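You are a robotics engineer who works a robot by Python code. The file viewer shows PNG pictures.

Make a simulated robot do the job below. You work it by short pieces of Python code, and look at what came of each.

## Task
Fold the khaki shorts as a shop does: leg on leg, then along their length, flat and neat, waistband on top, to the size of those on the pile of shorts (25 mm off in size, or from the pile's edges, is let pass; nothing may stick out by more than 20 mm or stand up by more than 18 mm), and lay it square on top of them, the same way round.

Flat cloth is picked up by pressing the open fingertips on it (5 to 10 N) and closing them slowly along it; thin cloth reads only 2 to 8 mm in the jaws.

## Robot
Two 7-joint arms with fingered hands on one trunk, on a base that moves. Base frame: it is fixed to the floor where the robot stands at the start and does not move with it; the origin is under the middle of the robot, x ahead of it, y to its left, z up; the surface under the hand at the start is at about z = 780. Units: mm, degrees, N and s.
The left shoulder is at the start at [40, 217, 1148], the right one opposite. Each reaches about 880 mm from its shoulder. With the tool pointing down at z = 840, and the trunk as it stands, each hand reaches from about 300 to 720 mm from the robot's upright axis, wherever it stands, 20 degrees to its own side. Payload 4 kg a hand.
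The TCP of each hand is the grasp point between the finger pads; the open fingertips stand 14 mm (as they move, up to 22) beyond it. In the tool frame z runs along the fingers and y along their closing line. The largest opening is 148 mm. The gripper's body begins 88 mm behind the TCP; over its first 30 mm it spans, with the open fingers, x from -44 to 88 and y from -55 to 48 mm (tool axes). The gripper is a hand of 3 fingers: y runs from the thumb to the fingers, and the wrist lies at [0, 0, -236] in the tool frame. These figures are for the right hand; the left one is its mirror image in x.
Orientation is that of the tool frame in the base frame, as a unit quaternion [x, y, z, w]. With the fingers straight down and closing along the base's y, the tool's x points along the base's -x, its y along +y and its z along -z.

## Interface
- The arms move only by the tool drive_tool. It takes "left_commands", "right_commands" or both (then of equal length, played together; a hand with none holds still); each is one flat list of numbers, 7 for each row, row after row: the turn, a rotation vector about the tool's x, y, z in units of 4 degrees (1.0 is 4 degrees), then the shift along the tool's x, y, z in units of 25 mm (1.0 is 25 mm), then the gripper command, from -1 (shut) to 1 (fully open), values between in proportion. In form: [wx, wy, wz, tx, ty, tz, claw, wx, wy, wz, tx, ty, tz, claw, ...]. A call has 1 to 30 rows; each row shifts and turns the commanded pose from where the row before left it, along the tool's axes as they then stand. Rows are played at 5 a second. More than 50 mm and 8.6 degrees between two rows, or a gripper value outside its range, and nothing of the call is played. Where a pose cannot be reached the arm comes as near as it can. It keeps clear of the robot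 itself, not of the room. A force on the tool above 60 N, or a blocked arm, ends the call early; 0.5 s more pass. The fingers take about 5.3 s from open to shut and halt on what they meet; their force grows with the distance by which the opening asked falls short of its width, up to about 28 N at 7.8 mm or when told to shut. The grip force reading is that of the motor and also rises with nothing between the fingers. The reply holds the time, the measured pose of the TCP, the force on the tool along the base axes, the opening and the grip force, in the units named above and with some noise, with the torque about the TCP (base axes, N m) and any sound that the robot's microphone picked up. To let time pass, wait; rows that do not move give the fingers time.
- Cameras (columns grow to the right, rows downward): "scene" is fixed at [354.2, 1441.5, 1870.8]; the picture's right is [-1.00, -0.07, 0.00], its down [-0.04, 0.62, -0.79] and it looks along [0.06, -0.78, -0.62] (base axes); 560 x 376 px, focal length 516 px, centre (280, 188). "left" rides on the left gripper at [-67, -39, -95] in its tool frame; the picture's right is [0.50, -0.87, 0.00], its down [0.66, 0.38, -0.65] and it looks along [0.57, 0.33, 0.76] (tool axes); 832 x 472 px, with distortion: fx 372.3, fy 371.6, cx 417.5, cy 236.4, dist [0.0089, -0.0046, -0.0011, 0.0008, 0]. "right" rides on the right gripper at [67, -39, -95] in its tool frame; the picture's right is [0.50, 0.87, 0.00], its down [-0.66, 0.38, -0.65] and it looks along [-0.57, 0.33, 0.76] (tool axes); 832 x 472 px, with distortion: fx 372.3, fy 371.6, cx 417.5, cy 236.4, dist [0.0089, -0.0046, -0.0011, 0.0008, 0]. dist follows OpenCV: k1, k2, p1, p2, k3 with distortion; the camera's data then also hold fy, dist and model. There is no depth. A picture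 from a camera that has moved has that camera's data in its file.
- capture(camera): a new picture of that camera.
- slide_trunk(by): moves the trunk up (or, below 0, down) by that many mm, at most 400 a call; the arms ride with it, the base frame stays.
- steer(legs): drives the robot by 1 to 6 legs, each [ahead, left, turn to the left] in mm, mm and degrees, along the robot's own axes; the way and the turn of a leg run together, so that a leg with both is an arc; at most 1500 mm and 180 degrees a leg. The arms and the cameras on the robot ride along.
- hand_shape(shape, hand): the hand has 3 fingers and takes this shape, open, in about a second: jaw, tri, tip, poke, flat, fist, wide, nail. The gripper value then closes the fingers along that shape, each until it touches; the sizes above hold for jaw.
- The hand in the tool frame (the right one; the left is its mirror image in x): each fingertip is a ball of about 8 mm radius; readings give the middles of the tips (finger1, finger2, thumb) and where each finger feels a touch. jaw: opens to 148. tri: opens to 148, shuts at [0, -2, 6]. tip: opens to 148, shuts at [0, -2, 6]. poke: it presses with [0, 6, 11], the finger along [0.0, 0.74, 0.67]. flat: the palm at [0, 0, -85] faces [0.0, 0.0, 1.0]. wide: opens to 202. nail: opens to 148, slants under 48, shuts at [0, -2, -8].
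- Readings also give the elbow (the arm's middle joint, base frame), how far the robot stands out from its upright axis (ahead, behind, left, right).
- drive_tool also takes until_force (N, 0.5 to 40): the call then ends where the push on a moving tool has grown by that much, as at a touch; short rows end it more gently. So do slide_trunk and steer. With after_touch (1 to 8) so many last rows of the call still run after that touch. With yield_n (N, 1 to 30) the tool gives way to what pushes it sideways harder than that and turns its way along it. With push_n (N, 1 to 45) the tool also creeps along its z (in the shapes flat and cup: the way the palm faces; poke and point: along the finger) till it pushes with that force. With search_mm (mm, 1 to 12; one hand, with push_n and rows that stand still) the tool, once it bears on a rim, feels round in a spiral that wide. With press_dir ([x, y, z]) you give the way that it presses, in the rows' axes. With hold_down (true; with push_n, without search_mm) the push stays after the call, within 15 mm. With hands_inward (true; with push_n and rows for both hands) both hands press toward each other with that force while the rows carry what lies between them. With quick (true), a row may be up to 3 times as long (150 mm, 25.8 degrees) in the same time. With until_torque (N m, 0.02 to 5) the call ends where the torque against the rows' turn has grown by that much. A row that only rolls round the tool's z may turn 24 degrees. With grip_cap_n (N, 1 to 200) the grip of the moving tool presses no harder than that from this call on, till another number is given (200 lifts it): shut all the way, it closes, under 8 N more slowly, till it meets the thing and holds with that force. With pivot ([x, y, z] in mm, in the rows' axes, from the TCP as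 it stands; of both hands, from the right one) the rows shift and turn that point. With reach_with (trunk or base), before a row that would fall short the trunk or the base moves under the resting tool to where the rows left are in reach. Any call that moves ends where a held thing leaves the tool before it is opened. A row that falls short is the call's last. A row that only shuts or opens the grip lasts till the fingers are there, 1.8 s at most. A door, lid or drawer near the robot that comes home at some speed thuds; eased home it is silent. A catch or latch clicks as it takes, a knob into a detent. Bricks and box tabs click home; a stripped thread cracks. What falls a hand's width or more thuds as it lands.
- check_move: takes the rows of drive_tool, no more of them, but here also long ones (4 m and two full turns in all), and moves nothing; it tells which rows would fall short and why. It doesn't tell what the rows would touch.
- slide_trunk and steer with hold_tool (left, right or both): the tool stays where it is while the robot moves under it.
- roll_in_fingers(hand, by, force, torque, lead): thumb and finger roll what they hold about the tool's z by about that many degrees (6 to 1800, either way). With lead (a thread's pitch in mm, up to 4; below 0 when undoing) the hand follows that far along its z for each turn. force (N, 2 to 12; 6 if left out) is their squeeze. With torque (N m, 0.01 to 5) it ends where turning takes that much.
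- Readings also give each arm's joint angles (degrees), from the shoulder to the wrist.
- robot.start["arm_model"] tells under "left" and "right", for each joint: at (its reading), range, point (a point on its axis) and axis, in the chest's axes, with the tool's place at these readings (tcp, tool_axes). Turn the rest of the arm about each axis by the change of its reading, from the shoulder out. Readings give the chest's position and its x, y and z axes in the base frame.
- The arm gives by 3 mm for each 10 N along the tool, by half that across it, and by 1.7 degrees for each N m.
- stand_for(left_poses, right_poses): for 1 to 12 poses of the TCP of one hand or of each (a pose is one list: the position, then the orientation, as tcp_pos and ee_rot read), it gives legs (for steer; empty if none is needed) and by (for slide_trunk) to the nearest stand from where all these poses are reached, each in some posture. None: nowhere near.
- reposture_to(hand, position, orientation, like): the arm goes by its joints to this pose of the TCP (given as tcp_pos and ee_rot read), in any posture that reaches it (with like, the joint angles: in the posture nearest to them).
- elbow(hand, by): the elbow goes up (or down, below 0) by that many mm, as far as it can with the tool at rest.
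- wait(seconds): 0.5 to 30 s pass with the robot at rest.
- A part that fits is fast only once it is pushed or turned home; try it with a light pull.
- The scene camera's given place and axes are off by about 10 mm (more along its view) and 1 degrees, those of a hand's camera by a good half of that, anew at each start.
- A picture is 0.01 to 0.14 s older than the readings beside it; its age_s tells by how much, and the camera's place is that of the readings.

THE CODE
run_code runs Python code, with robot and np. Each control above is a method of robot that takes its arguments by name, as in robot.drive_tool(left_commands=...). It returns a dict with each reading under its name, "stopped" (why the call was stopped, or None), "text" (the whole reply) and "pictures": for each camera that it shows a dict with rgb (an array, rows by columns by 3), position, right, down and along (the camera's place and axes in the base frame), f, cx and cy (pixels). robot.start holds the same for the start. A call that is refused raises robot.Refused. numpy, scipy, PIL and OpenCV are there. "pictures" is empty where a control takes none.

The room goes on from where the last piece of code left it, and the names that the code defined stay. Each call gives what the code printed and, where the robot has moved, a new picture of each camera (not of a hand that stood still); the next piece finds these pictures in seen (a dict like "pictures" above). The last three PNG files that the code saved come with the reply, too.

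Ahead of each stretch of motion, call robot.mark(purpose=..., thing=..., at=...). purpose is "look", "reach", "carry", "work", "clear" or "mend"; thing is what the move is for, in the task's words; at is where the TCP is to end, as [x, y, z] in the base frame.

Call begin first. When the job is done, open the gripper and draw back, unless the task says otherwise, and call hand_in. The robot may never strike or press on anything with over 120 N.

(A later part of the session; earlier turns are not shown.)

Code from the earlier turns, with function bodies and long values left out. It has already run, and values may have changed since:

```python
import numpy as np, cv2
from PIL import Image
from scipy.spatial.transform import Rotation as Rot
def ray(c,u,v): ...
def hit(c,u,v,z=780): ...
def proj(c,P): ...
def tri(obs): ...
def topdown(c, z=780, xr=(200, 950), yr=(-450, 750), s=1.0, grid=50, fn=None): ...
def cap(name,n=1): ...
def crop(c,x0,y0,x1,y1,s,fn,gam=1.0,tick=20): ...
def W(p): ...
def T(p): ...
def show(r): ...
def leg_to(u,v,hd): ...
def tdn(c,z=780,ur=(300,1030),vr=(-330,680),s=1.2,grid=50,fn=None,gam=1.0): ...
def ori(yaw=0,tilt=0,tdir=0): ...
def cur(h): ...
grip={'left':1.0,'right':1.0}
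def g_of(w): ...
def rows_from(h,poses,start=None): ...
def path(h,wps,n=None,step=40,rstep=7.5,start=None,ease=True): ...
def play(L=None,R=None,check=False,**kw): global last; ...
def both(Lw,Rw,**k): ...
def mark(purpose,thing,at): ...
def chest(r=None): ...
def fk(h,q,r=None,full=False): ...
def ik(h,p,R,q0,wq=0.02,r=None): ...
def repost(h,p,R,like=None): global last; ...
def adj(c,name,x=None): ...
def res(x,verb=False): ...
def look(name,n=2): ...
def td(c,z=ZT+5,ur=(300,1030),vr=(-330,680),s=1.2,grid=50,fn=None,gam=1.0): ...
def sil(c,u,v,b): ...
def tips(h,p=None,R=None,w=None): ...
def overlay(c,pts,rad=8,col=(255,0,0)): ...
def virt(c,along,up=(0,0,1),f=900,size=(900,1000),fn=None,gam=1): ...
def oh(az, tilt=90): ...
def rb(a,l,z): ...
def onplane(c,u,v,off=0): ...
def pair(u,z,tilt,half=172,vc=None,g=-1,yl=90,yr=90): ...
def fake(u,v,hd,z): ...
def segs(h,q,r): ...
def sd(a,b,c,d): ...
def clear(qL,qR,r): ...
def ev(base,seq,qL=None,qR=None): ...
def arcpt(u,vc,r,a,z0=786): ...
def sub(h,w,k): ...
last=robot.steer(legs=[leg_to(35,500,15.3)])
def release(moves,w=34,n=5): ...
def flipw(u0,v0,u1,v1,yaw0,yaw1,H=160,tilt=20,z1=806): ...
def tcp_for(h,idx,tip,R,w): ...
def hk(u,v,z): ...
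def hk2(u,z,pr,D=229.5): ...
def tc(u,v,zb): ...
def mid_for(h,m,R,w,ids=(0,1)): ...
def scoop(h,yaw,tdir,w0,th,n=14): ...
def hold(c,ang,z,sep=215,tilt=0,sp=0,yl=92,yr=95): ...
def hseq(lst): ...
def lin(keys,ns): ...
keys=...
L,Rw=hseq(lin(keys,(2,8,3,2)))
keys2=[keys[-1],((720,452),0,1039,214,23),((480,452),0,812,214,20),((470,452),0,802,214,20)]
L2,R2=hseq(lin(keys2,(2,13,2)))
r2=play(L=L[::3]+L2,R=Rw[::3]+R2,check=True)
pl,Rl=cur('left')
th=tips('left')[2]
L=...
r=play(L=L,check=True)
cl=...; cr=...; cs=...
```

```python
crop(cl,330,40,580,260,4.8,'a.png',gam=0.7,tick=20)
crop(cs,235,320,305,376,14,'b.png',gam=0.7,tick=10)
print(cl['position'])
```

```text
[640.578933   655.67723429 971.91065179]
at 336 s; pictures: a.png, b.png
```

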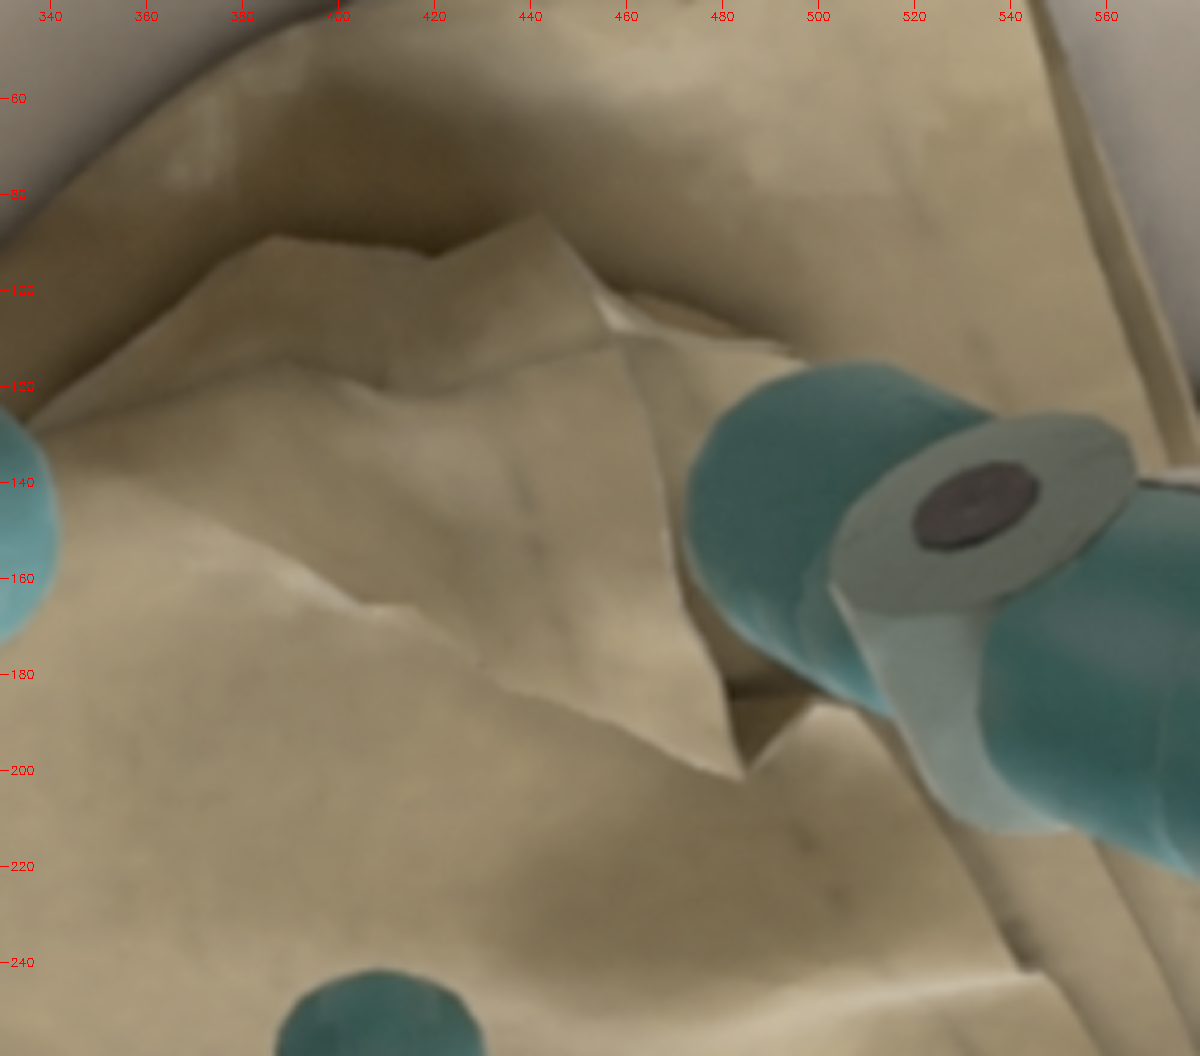

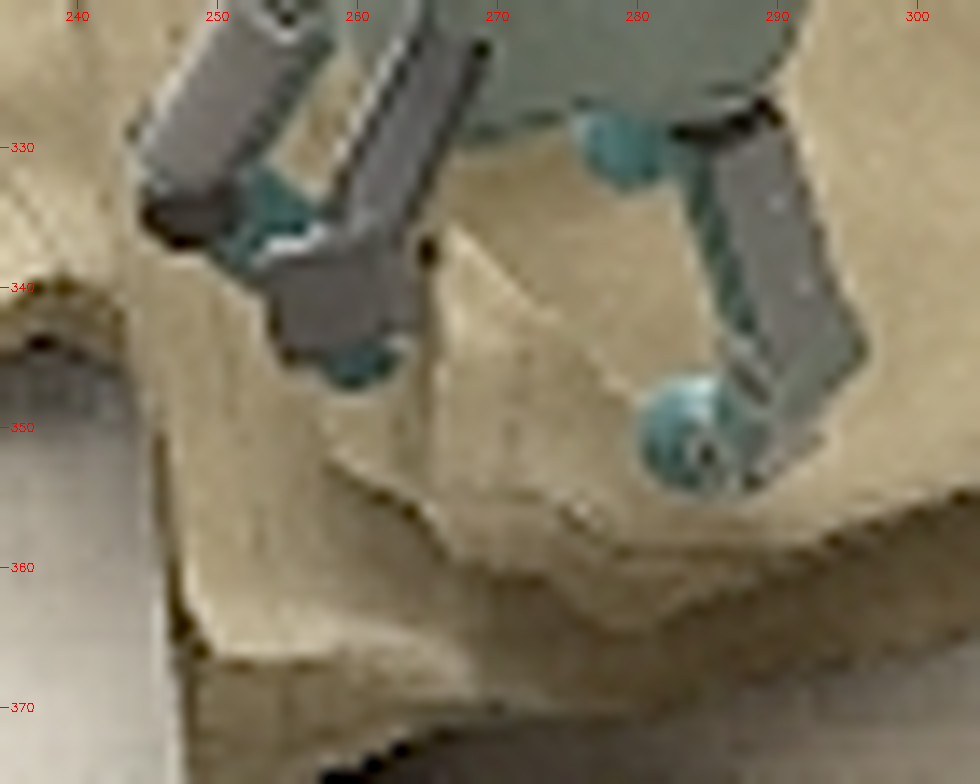

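```python
for nm,a,b in [('corner',(cl,442,84),(cs,267,360)),('pleat tip',(cl,484,201),(cs,266,335.5)),('side bulge',(cl,386,88),(cs,279,364)),('corner top',(cl,458,110),(cs,265,355)),('waist corner',(cl,675,87),(cs,225,346.5))]:
    P,e=tri([a,b]); print(nm,P.round(),np.round(e,1))
c_old=cl
```

```text
corner [621. 597. 800.] [0.2 0.2]
pleat tip [613. 538. 815.] [0.4 0.4]
side bulge [593. 603. 786.] [0.9 0.9]
corner top [622. 582. 801.] [0.6 0.6]
waist corner [715. 536. 792.] [0.2 0.2]
at 336 s; pictures: none, as the robot has not moved
```

```python
Oc=ori(60,0,0); pc=np.array([605,589,807.])
L=path('left',[(pc+[0,0,30],Oc,g_of(34)),(pc,Oc,g_of(32))],n=7)
mark('mend','khaki shorts: outer corner of the top leg',pc)
play(L=L)
print(tips('left').round())
ws=[32]+list(np.linspace(32,0,8)[1:])+[0,0]
play(L=[(pc,Oc,g_of(w)) for w in ws],push_n=3)
print(tips('left').round(),last['left_fingertips'])
```

```text
left uvz [605.1 589.8 806.7] z [-0.    0.01 -1.  ] y [-0.87  0.5   0.01] F [-1.9 -0.3 -0.8] w 31.3 g 0.1 q [87.9, 16.7, -109.4, 75.0, -111.0, 83.6, 4.7]
right uvz [473.2 345.2 802.2] z [ 0.35  0.02 -0.94] y [-0.93 -0.09 -0.35] F [0.7 0.3 1.8] w 19.4 g 27.5 q [85.7, 38.5, -114.9, 128.8, -157.4, 86.2, 70.6]
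t 337.8 stopped None base [ 37.7 503.2] 14.8 chest z 1160.1
[[605. 613. 800.]
 [584. 578. 801.]
 [626. 579. 800.]]
left uvz [605.8 588.4 796.1] z [ 0. -0. -1.] y [-0.86  0.5  -0.01] F [-1.6 -0.8  2.6] w 13.5 g 27.7 q [86.7, 16.7, -109.2, 74.6, -111.5, 82.0, 4.7]
right uvz [473.1 345.1 802.1] z [ 0.35  0.02 -0.94] y [-0.93 -0.09 -0.35] F [0.8 0.6 1.3] w 19.4 g 27.5 q [85.7, 38.5, -114.9, 128.7, -157.3, 86.1, 70.6]
t 343.0 stopped None base [ 37.7 503.2] 14.8 chest z 1160.2
[[607. 597. 793.]
 [597. 583. 793.]
 [614. 584. 793.]] [[-7.8, 3.2, 2.6], [9.2, 4.3, 3.3], [-0.9, -9.4, 3.0]]
at 343 s; pictures: scene, left
```

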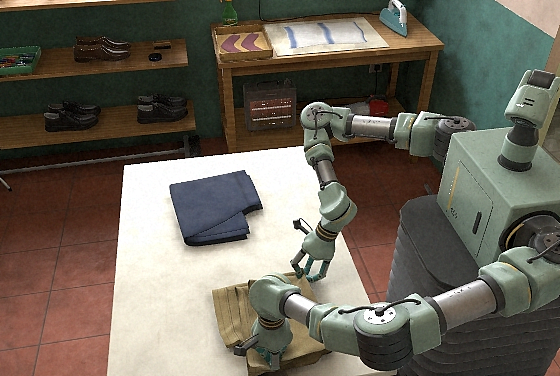

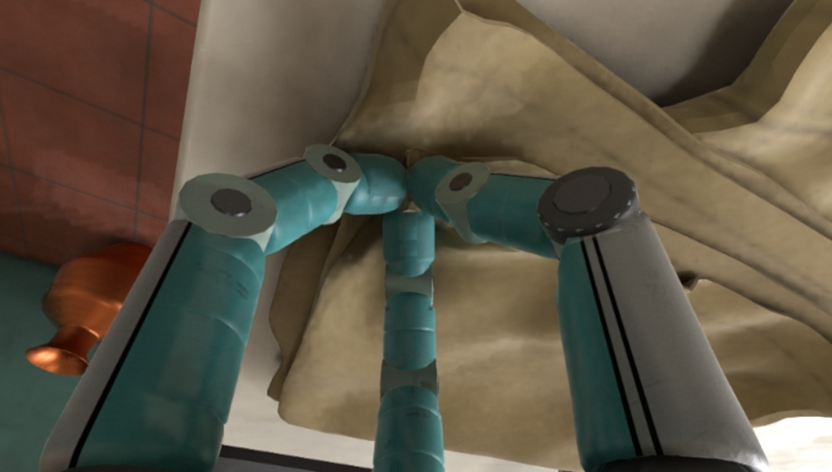

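```python
mark('mend','khaki shorts: draw the pleat out',(616,620,826))
play(L=path('left',[((607,592,820),Oc,-1),((616,620,826),Oc,-1)],n=7))
cs=look('scene',3); cl=look('left',2); cr=look('right',2)
td(cs,z=795,ur=(400,800),vr=(280,680),s=2.4,fn='c.png',grid=20)
```

```text
left uvz [615.7 620.5 824.2] z [-0.  0. -1.] y [-0.87  0.5   0.  ] F [-3.4 -1.9 -1.2] w 13.2 g 27.7 q [89.9, 20.3, -109.4, 75.4, -109.7, 84.4, 0.7]
right uvz [473.3 345.3 802.2] z [ 0.35  0.02 -0.94] y [-0.93 -0.09 -0.35] F [1.  0.7 1.9] w 19.4 g 27.7 q [85.7, 38.5, -114.9, 128.7, -157.4, 86.1, 70.6]
t 344.9 stopped None base [ 37.7 503.2] 14.8 chest z 1160.1
at 345 s; pictures: scene, left, c.png
```

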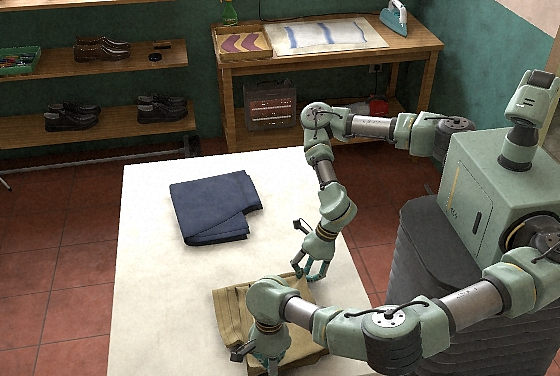

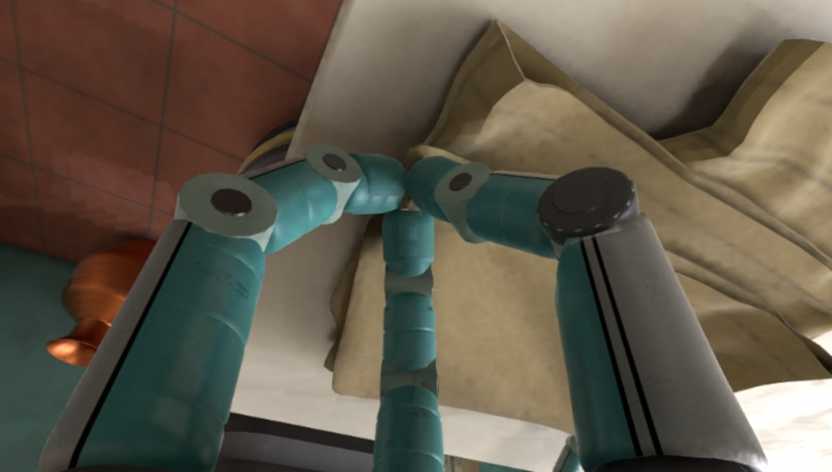

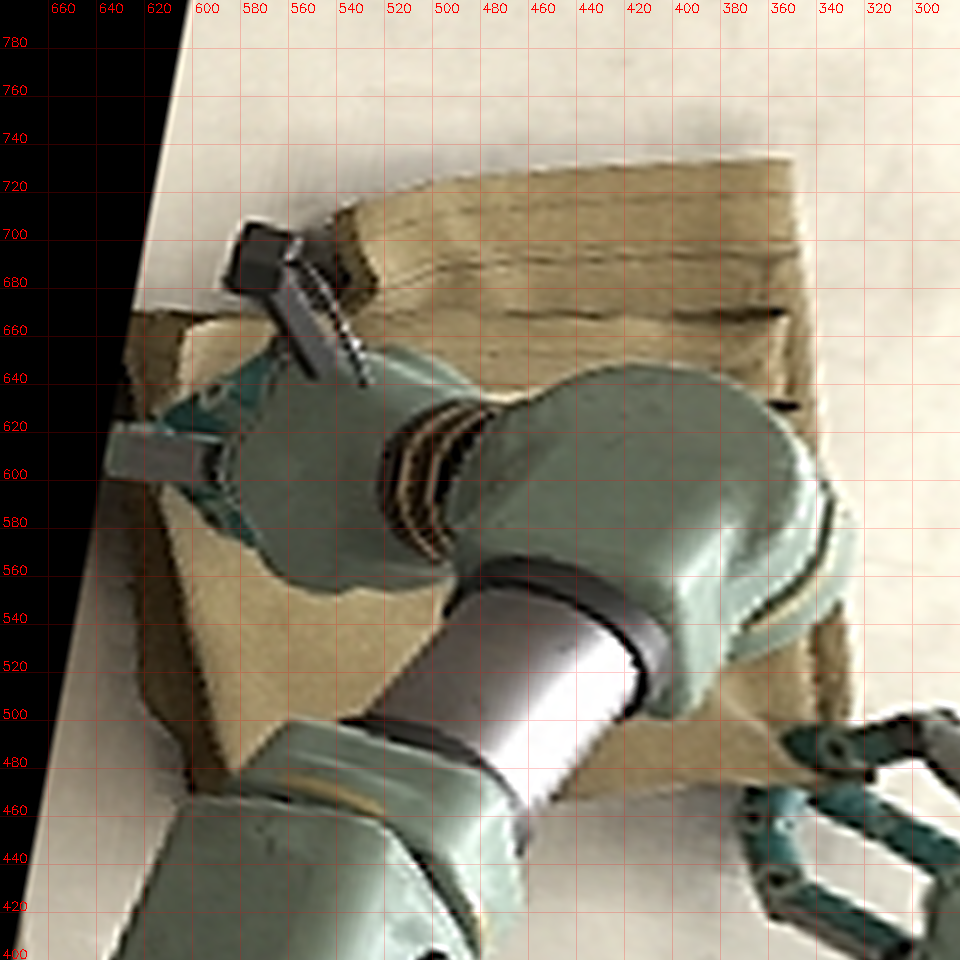

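```python
p0=np.array([613,620,803.])
L=path('left',[(p0,Oc,-1)],n=3)
L+=[(p0+np.array([0,1*i,1.0*i]),Oc,g_of(w)) for i,w in enumerate((8,15,22,29,35),1)]
grip['left']=g_of(35)
L+=path('left',[((606,622,852),Oc,g_of(40)),((500,585,875),ori(88,6,3),g_of(52))],n=9,start=L[-1][:2])
mark('clear','khaki shorts: outer corner of the top leg',(500,585,875))
r=play(L=L,check=True)
if 'every row' in r['text']:
    play(L=L)
    cs=look('scene',3); cl=look('left',3); cr=look('right',2)
    td(cl,z=793,ur=(420,700),vr=(380,660),s=3.4,fn='a.png',grid=20,gam=0.8)
    crop(cs,205,265,335,376,8.5,'c.png',gam=0.75)
```

```text
every row is in reach
left fingertips at the last pose, as now bent (base frame): [[326.0, 702.0, 871.0], [329.0, 685.0, 871.0], [340.0, 697.0, 873.0]]
left uvz [499.9 585.7 875. ] z [ 0.11  0.01 -0.99] y [-0.99  0.04 -0.11] F [-3.2 -0.1 -2.2] w 50.5 g 0.0 q [94.3, 25.8, -105.1, 112.2, -125.1, 91.1, 58.8]
right uvz [473.3 345.2 802.1] z [ 0.35  0.02 -0.94] y [-0.93 -0.09 -0.35] F [ 0.6 -0.2  1.8] w 19.4 g 27.7 q [85.7, 38.5, -114.9, 128.6, -157.3, 86.1, 70.6]
t 348.8 stopped None base [ 37.7 503.2] 14.8 chest z 1160.1
at 349 s; pictures: scene, left, a.png, c.png
```

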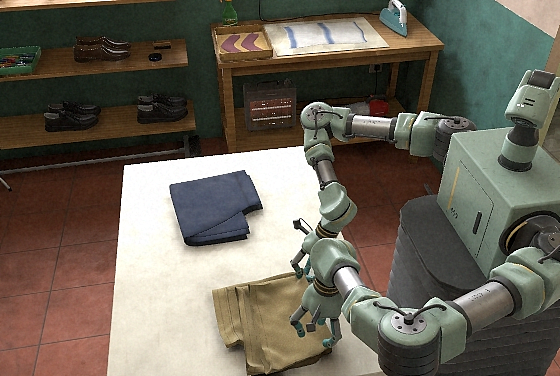

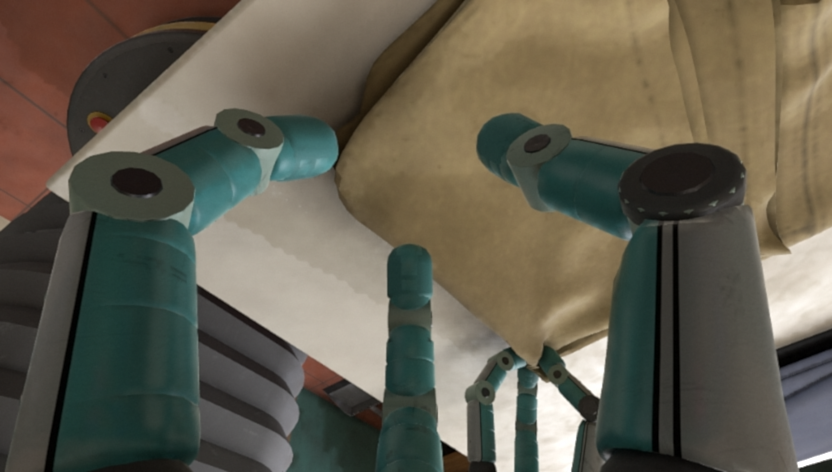

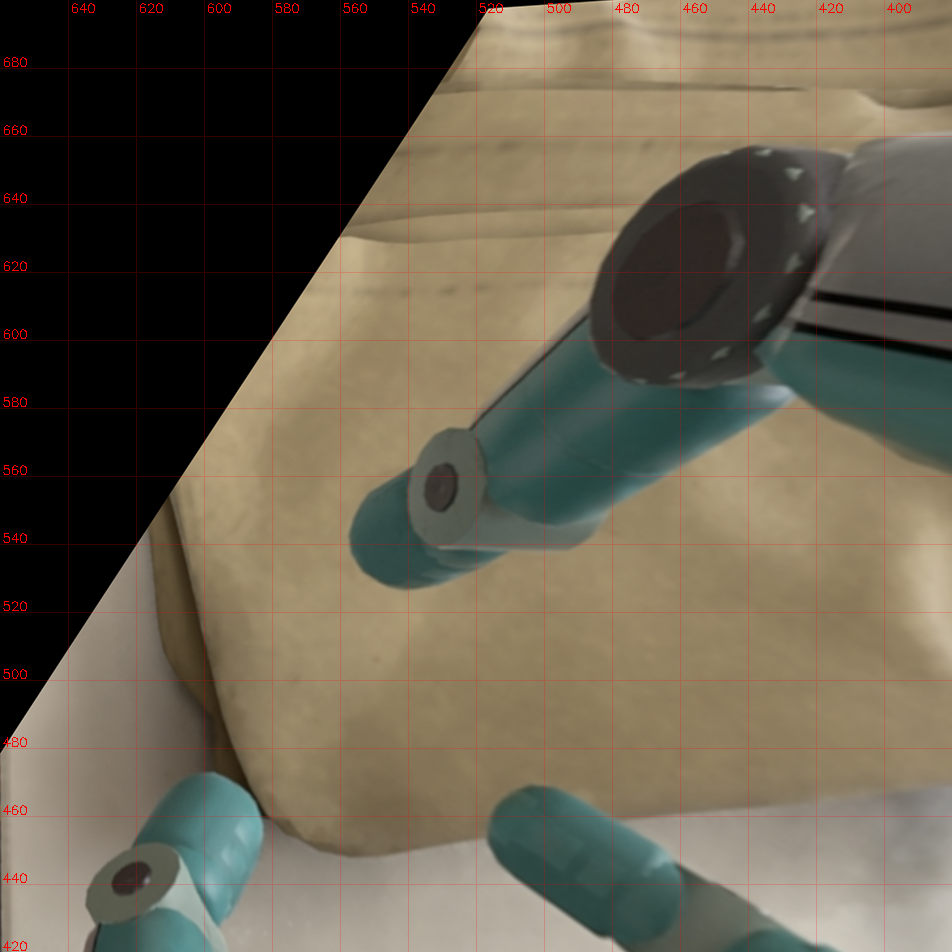

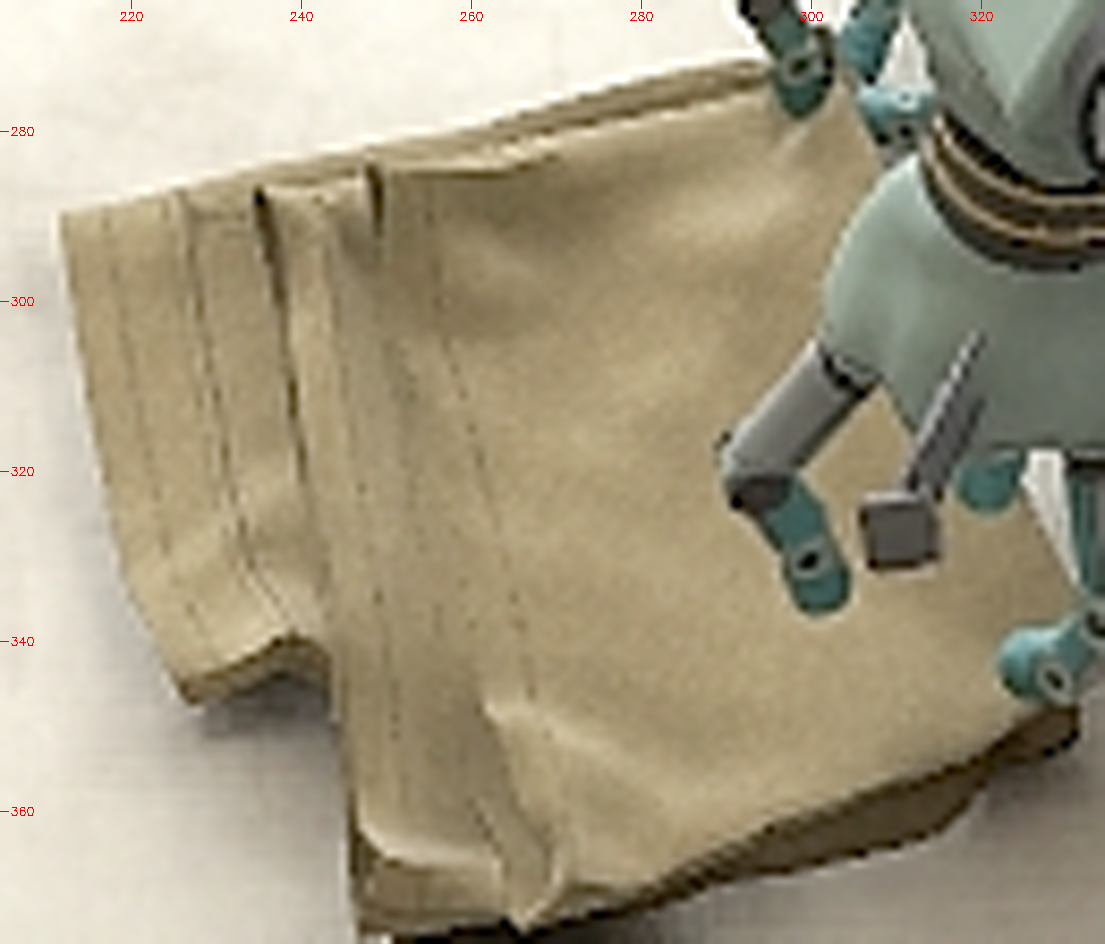

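```python
wL=62; OL=ori(93,12,3)
pL=tcp_for('left',2,(495,568,804),OL,wL); print(tips('left',pL,OL,wL).round())
L=path('left',[(pL+[-3,4,42],OL,g_of(wL)),(pL,OL,g_of(wL))],step=16)
mark('reach','khaki shorts: left end of the fold',pL)
L2=scoop('left',93,3,wL,(494,568),n=15)
r=play(L=L+L2[::2],check=True)
if 'every row' in r['text']:
    play(L=L)
    c1=look('left',1); Image.fromarray(c1['rgb']).save('a.png')
    play(L=L2,push_n=5)
    print(tips('left').round()); print(last['left_fingertips'])
```

```text
[[437. 598. 792.]
 [441. 532. 792.]
 [495. 568. 804.]]
every row is in reach
left fingertips at the last pose, as now bent (base frame): [[294.0, 694.0, 788.0], [312.0, 639.0, 789.0], [348.0, 682.0, 807.0]]
left uvz [455.6 565.3 801.8] z [ 0.2   0.01 -0.98] y [-0.98 -0.05 -0.2 ] F [-3.4  0.4 -1.9] w 60.5 g 0.0 q [85.0, 22.0, -109.9, 120.1, -144.5, 91.6, 80.4]
right uvz [473.2 345.2 802.1] z [ 0.35  0.02 -0.94] y [-0.93 -0.09 -0.35] F [0.1 0.2 1.8] w 19.4 g 27.8 q [85.7, 38.5, -114.9, 128.6, -157.3, 86.1, 70.6]
t 350.9 stopped None base [ 37.7 503.2] 14.8 chest z 1160.1
left uvz [481.7 567.2 791.5] z [ 0.38  0.02 -0.92] y [-0.92 -0.05 -0.38] F [-5.8 -1.1  1.4] w 18.6 g 28.2 q [84.4, 20.3, -114.8, 121.0, -159.2, 94.0, 86.3]
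right uvz [473.  345.2 802.1] z [ 0.35  0.02 -0.94] y [-0.93 -0.09 -0.35] F [0.3 1.2 1.9] w 19.4 g 27.8 q [85.7, 38.5, -114.9, 128.5, -157.2, 86.0, 70.5]
t 355.9 stopped None base [ 37.7 503.2] 14.8 chest z 1160.2
[[491. 571. 791.]
 [491. 563. 790.]
 [508. 569. 800.]]
[[-3.2, -9.0, 4.0], [4.4, -8.0, 4.4], [0.0, -27.9, 2.5]]
at 356 s; pictures: scene, left, a.png
```

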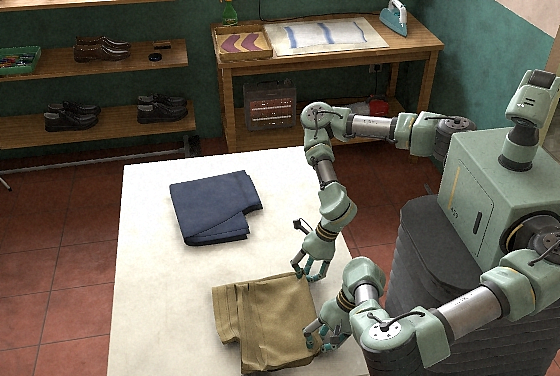

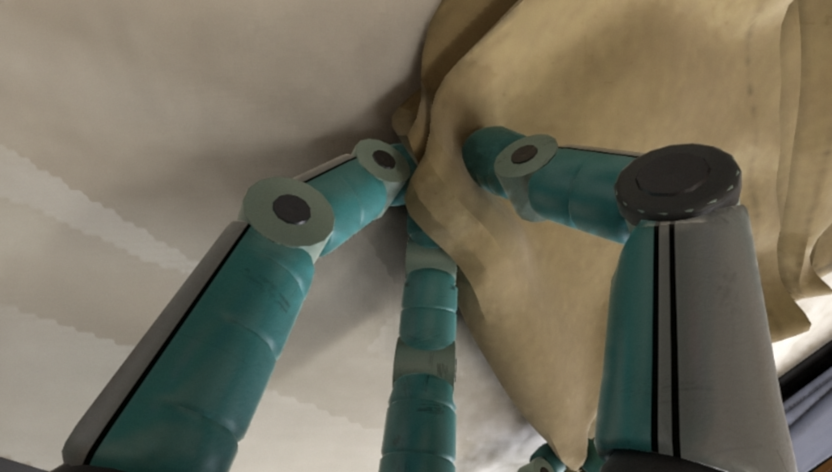

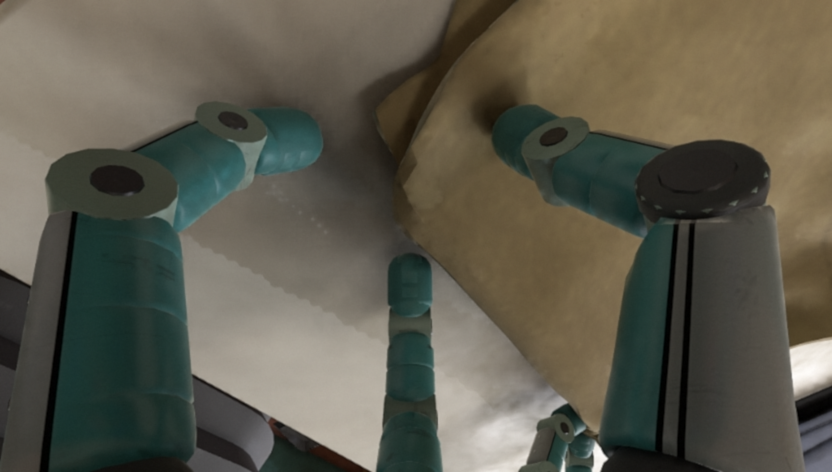

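```python
mark('carry','khaki shorts',(490,346,875))
L,Rw=both([((498,564,858),ori(93,14,3),-1)],[((490,346,875),ori(95,14,4),-1)],step=14)
play(L=L,R=Rw)
print(last['left_fingertips'])
cl=look('left',2); cr=look('right',2); cs=look('scene',2)
crop(cs,205,235,355,376,7,'c.png',gam=0.75)
crop(cl,280,0,620,300,3.5,'b.png',gam=0.6,tick=50)
```

```text
left uvz [498.6 563.8 855.2] z [ 0.24  0.02 -0.97] y [-0.97 -0.05 -0.24] F [-3.7 -0.3 -2.7] w 18.6 g 27.9 q [91.1, 22.3, -106.0, 116.0, -138.1, 93.3, 73.2]
right uvz [490.2 346.2 873.8] z [ 0.24  0.02 -0.97] y [-0.97 -0.09 -0.24] F [-0.1 -0.8 -0.9] w 19.4 g 28.0 q [94.9, 39.2, -108.0, 124.7, -135.5, 87.7, 58.4]
t 357.7 stopped None base [ 37.7 503.2] 14.8 chest z 1160.1
[[-3.2, -9.0, 4.0], [4.4, -8.0, 4.4], [0.0, -27.9, 2.5]]
at 358 s; pictures: scene, right, left, c.png, b.png
```

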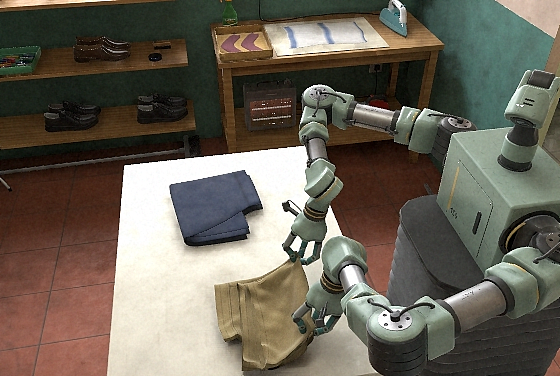

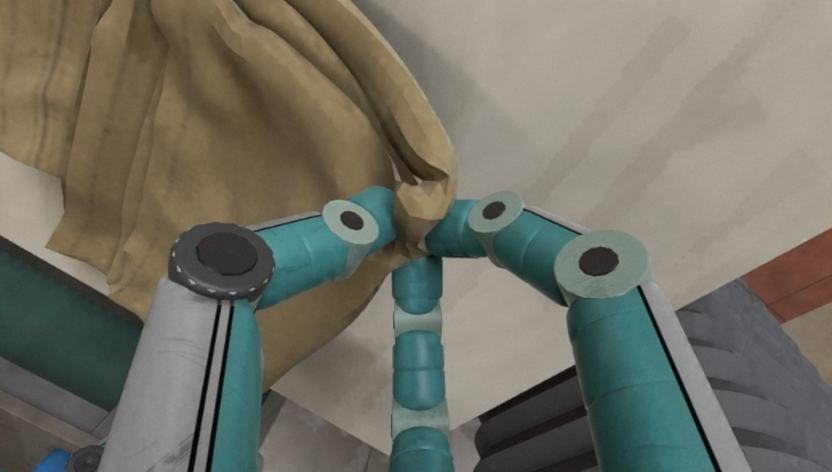

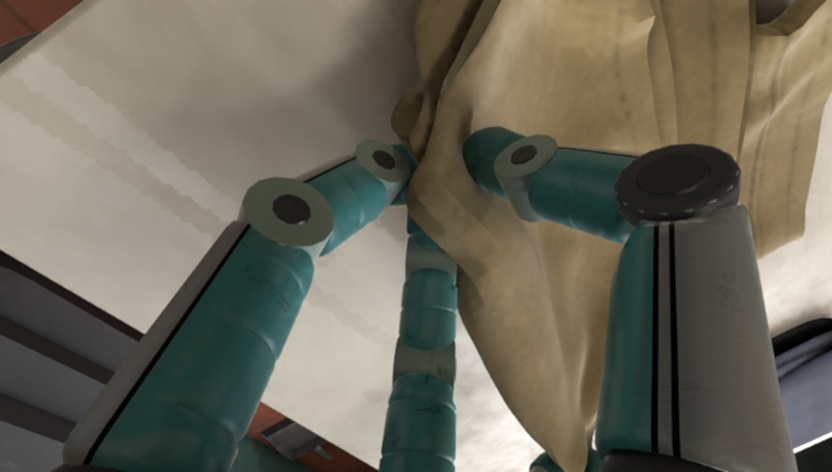

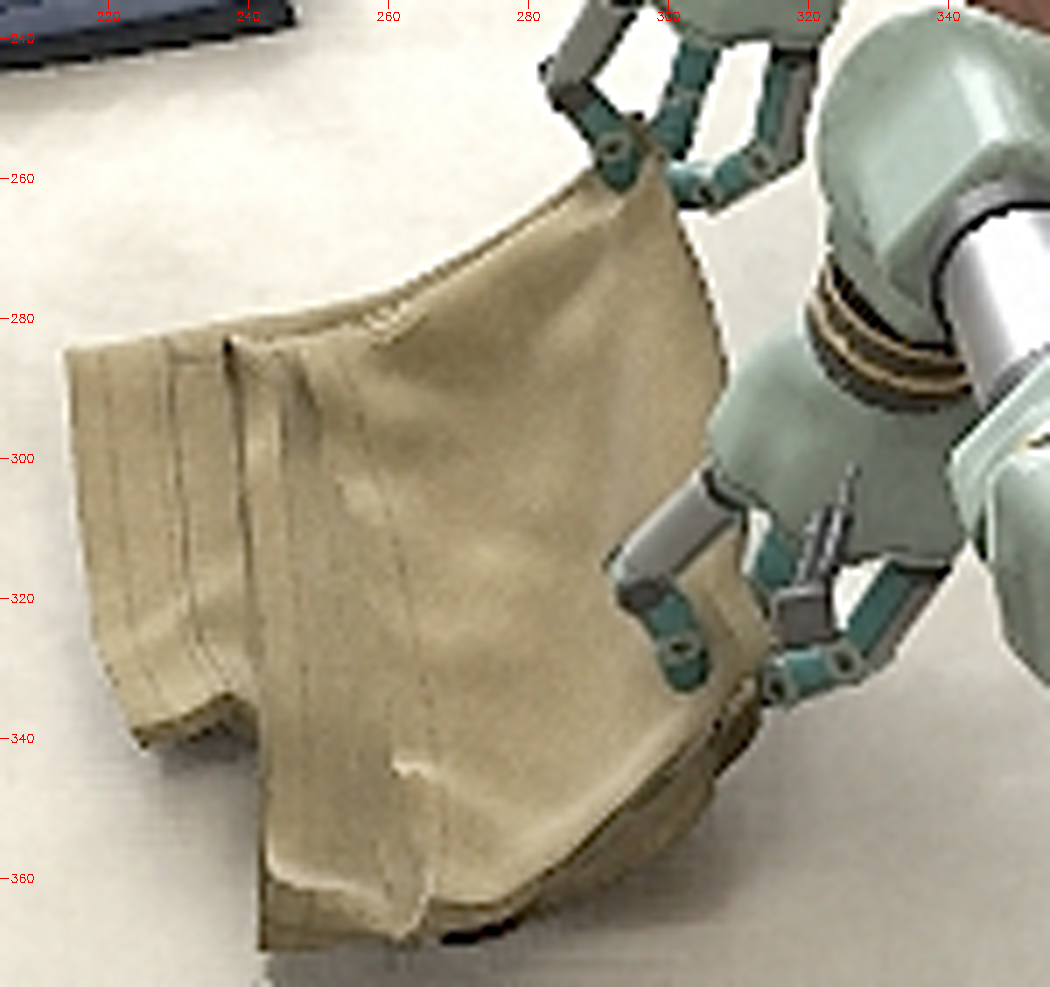

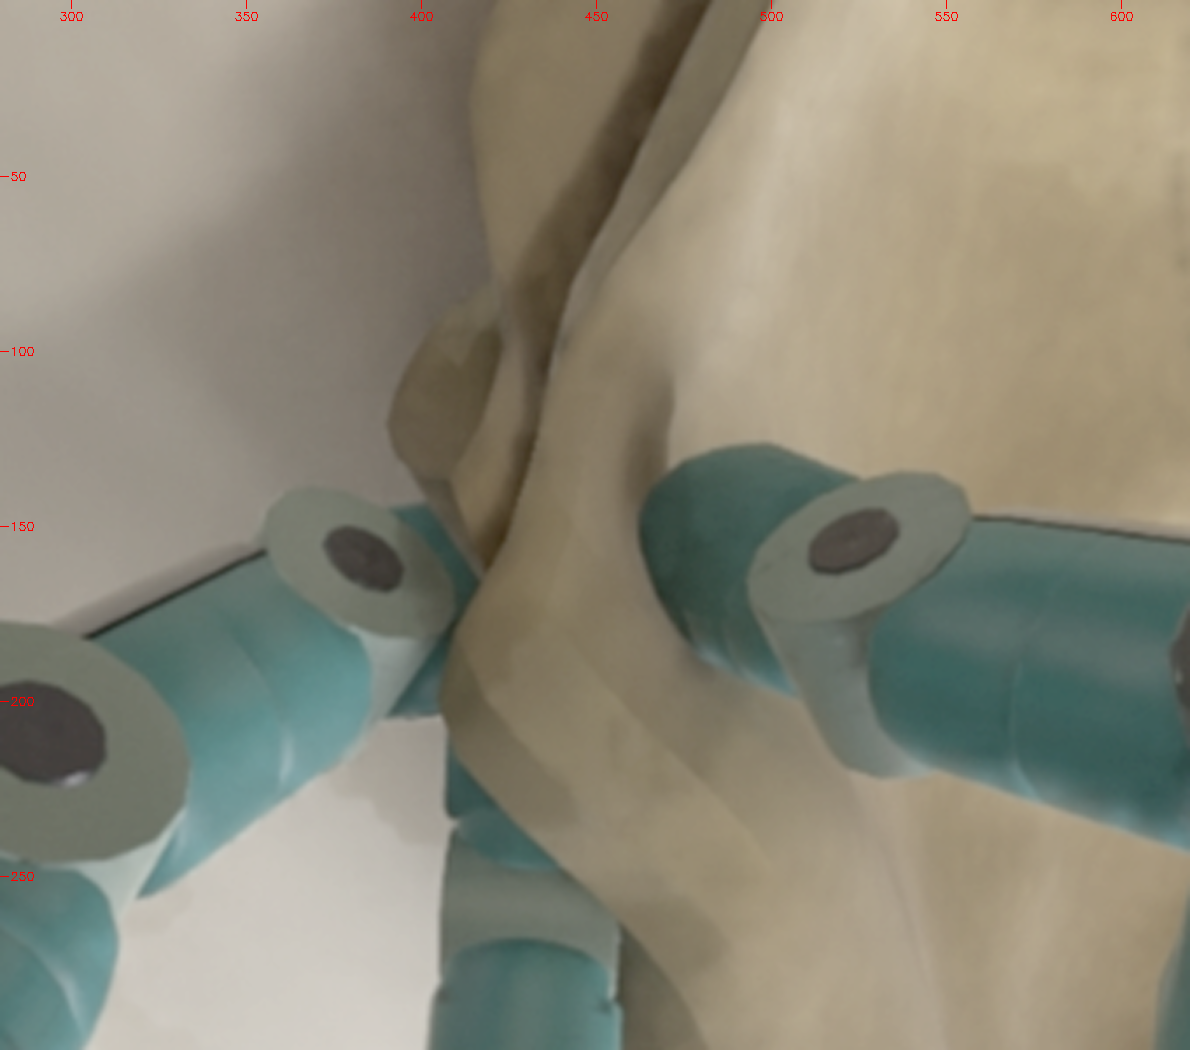

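```python
b=np.array([37.7,503.2])
def support(c,px):
    d=ray(c,*px); h=d[:2]/np.linalg.norm(d[:2]); nrm=np.array([-h[1],h[0]]); s=(c['position'][:2]-b)@nrm
    if s<0: nrm,s=-nrm,-s
    t=((b+nrm*s)-c['position'][:2])@h/np.linalg.norm(d[:2])
    return round(float(np.degrees(np.arctan2(nrm[1],nrm[0])))),round(float(s)),round(float(c['position'][2]+t*d[2]))
print(support(cs,(385,295)),support(cs,(395,245)),support(cs,(400,210)))
print(support(cr,(475,435)),support(cr,(520,395)),support(cr,(720,285)))
crop(cs,150,155,280,260,8,'a.png',gam=0.75,tick=10)
td(cs,z=806,ur=(540,880),vr=(-220,200),s=2.4,fn='b.png',grid=20,gam=0.7)
crop(cs,370,170,560,376,5,'c.png',gam=0.6,tick=20)
```

```text
(-27, 235, 721) (-27, 233, 921) (-27, 236, 1042)
(39, 233, 707) (46, 174, 625) (-99, 142, 474)
at 358 s; pictures: a.png, b.png, c.png
```

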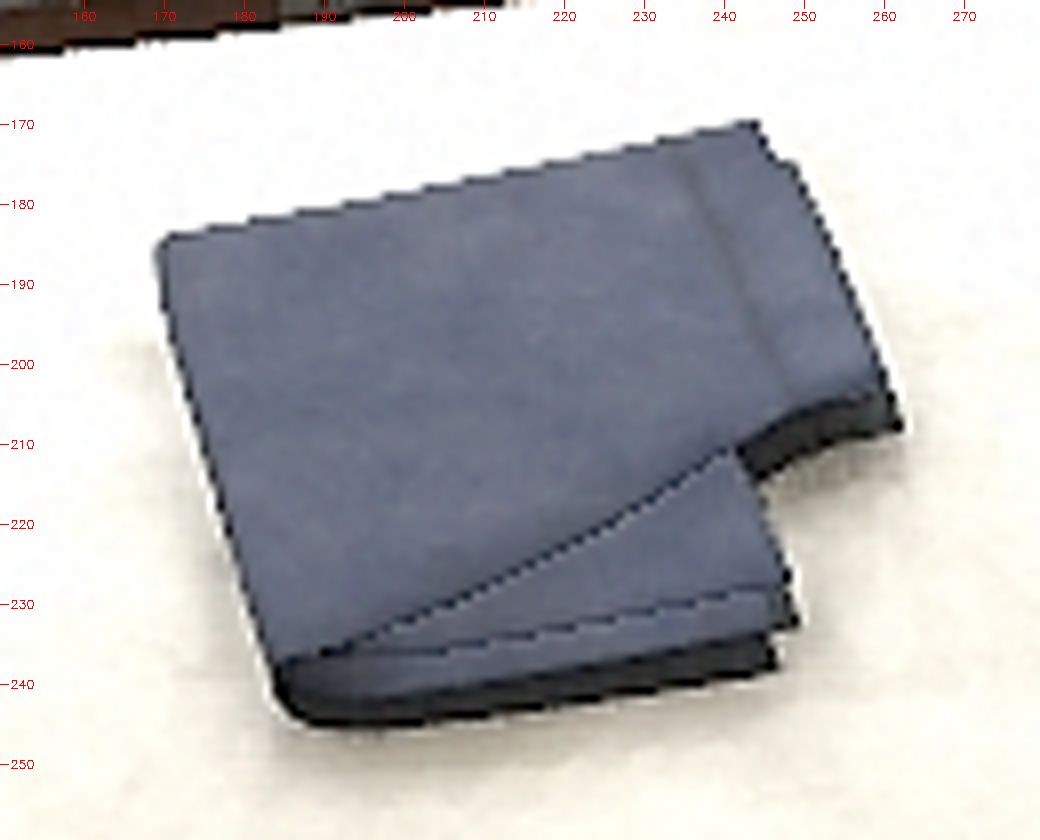

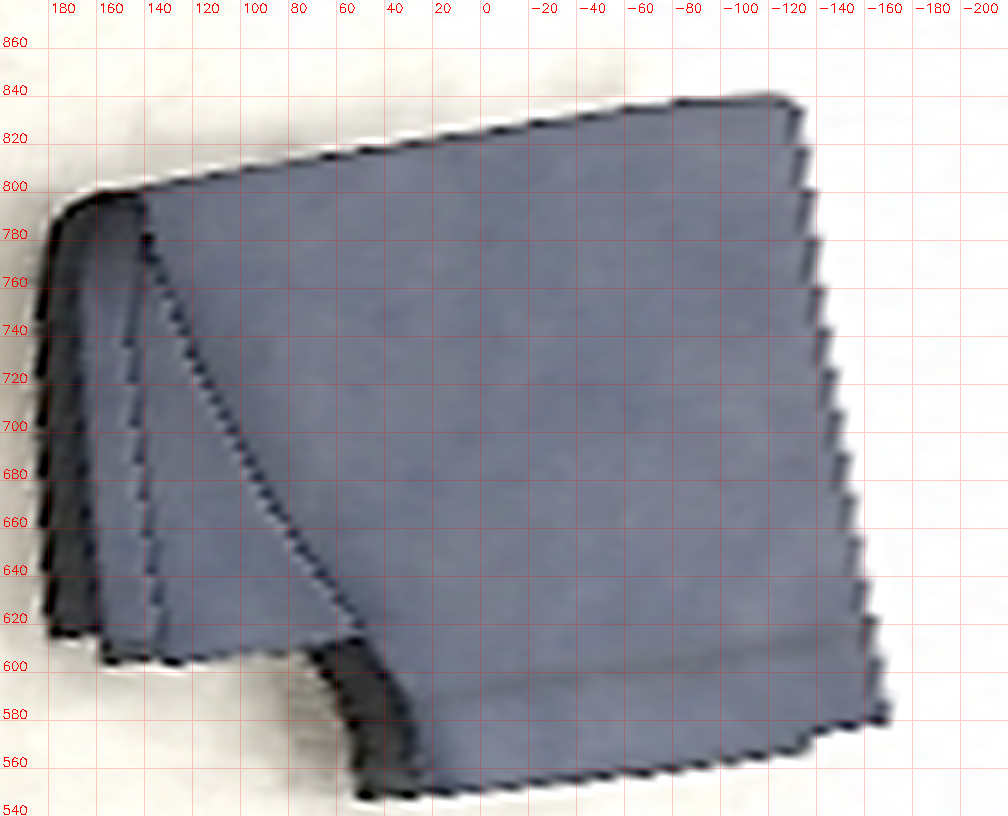

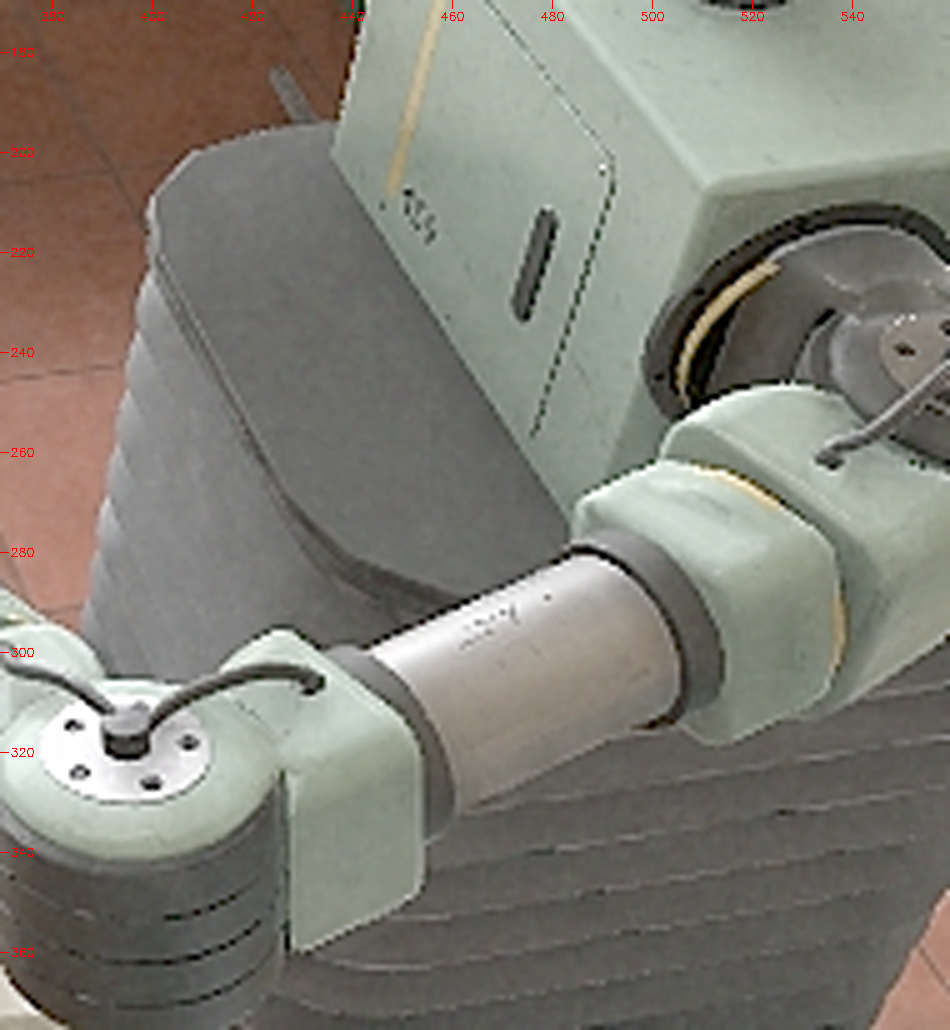

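```python
offL=np.array([0,-18,3.]); offR=np.array([0,-5,3.])
def pinch_pose(P,ang,tilt,h):
    R=Rot.from_euler('z',ang,degrees=True)*ori(88 if h=='left' else 90,tilt,0)
    return (np.array(P,float)-R.apply(offL if h=='left' else offR),R,-1)
def hang(PR,ang,tilt,dz=41,du=0,sep=220):
    a=np.radians(ang); ea=np.array([np.cos(a),np.sin(a),0]); el=np.array([-np.sin(a),np.cos(a),0])
    return pinch_pose(np.array(PR)+sep*el+du*ea-[0,0,dz],ang,tilt,'left'),pinch_pose(PR,ang,tilt,'right')
W_=[hang((545,346,965),3,10,34,20),hang((580,340,1050),1,6,41,6),hang((560,325,1105),-2,5),hang((530,305,1118),-3,5)]
L,Rw=both([w[0] for w in W_],[w[1] for w in W_],step=22)
mark('carry','khaki shorts',Rw[-1][0])
r=play(L=L,R=Rw,check=True)
if 'every row' in r['text']:
    play(L=L,R=Rw)
    cs=look('scene',1); crop(cs,210,170,380,350,6,'c.png',gam=0.7)
    print(leg_to(58,-60,28))
```

```text
every row is in reach
left fingertips at the last pose, as now bent (base frame): [[378.0, 650.0, 1076.0], [378.0, 641.0, 1075.0], [397.0, 649.0, 1078.0]]
right fingertips at the last pose, as now bent (base frame): [[425.0, 425.0, 1120.0], [422.0, 441.0, 1118.0], [443.0, 435.0, 1119.0]]
left uvz [ 523.6  526.7 1078.8] z [ 0.09 -0.   -1.  ] y [-0.99  0.08 -0.09] F [-2.9 -0.5 -2.4] w 18.6 g 28.1 q [113.9, 16.5, -95.1, 95.0, -106.8, 107.7, 38.8]
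right uvz [ 524.9  305.9 1121.4] z [ 0.09 -0.   -1.  ] y [-0.99  0.05 -0.09] F [ 0.2  0.4 -1.4] w 19.4 g 28.3 q [123.7, 38.1, -102.8, 99.9, -104.0, 111.8, 25.7]
t 362.3 stopped None base [ 37.7 503.2] 14.8 chest z 1161.1
[-42.716877445451416, -563.1788457008274, 13.2]
at 362 s; pictures: scene, right, left, c.png
```

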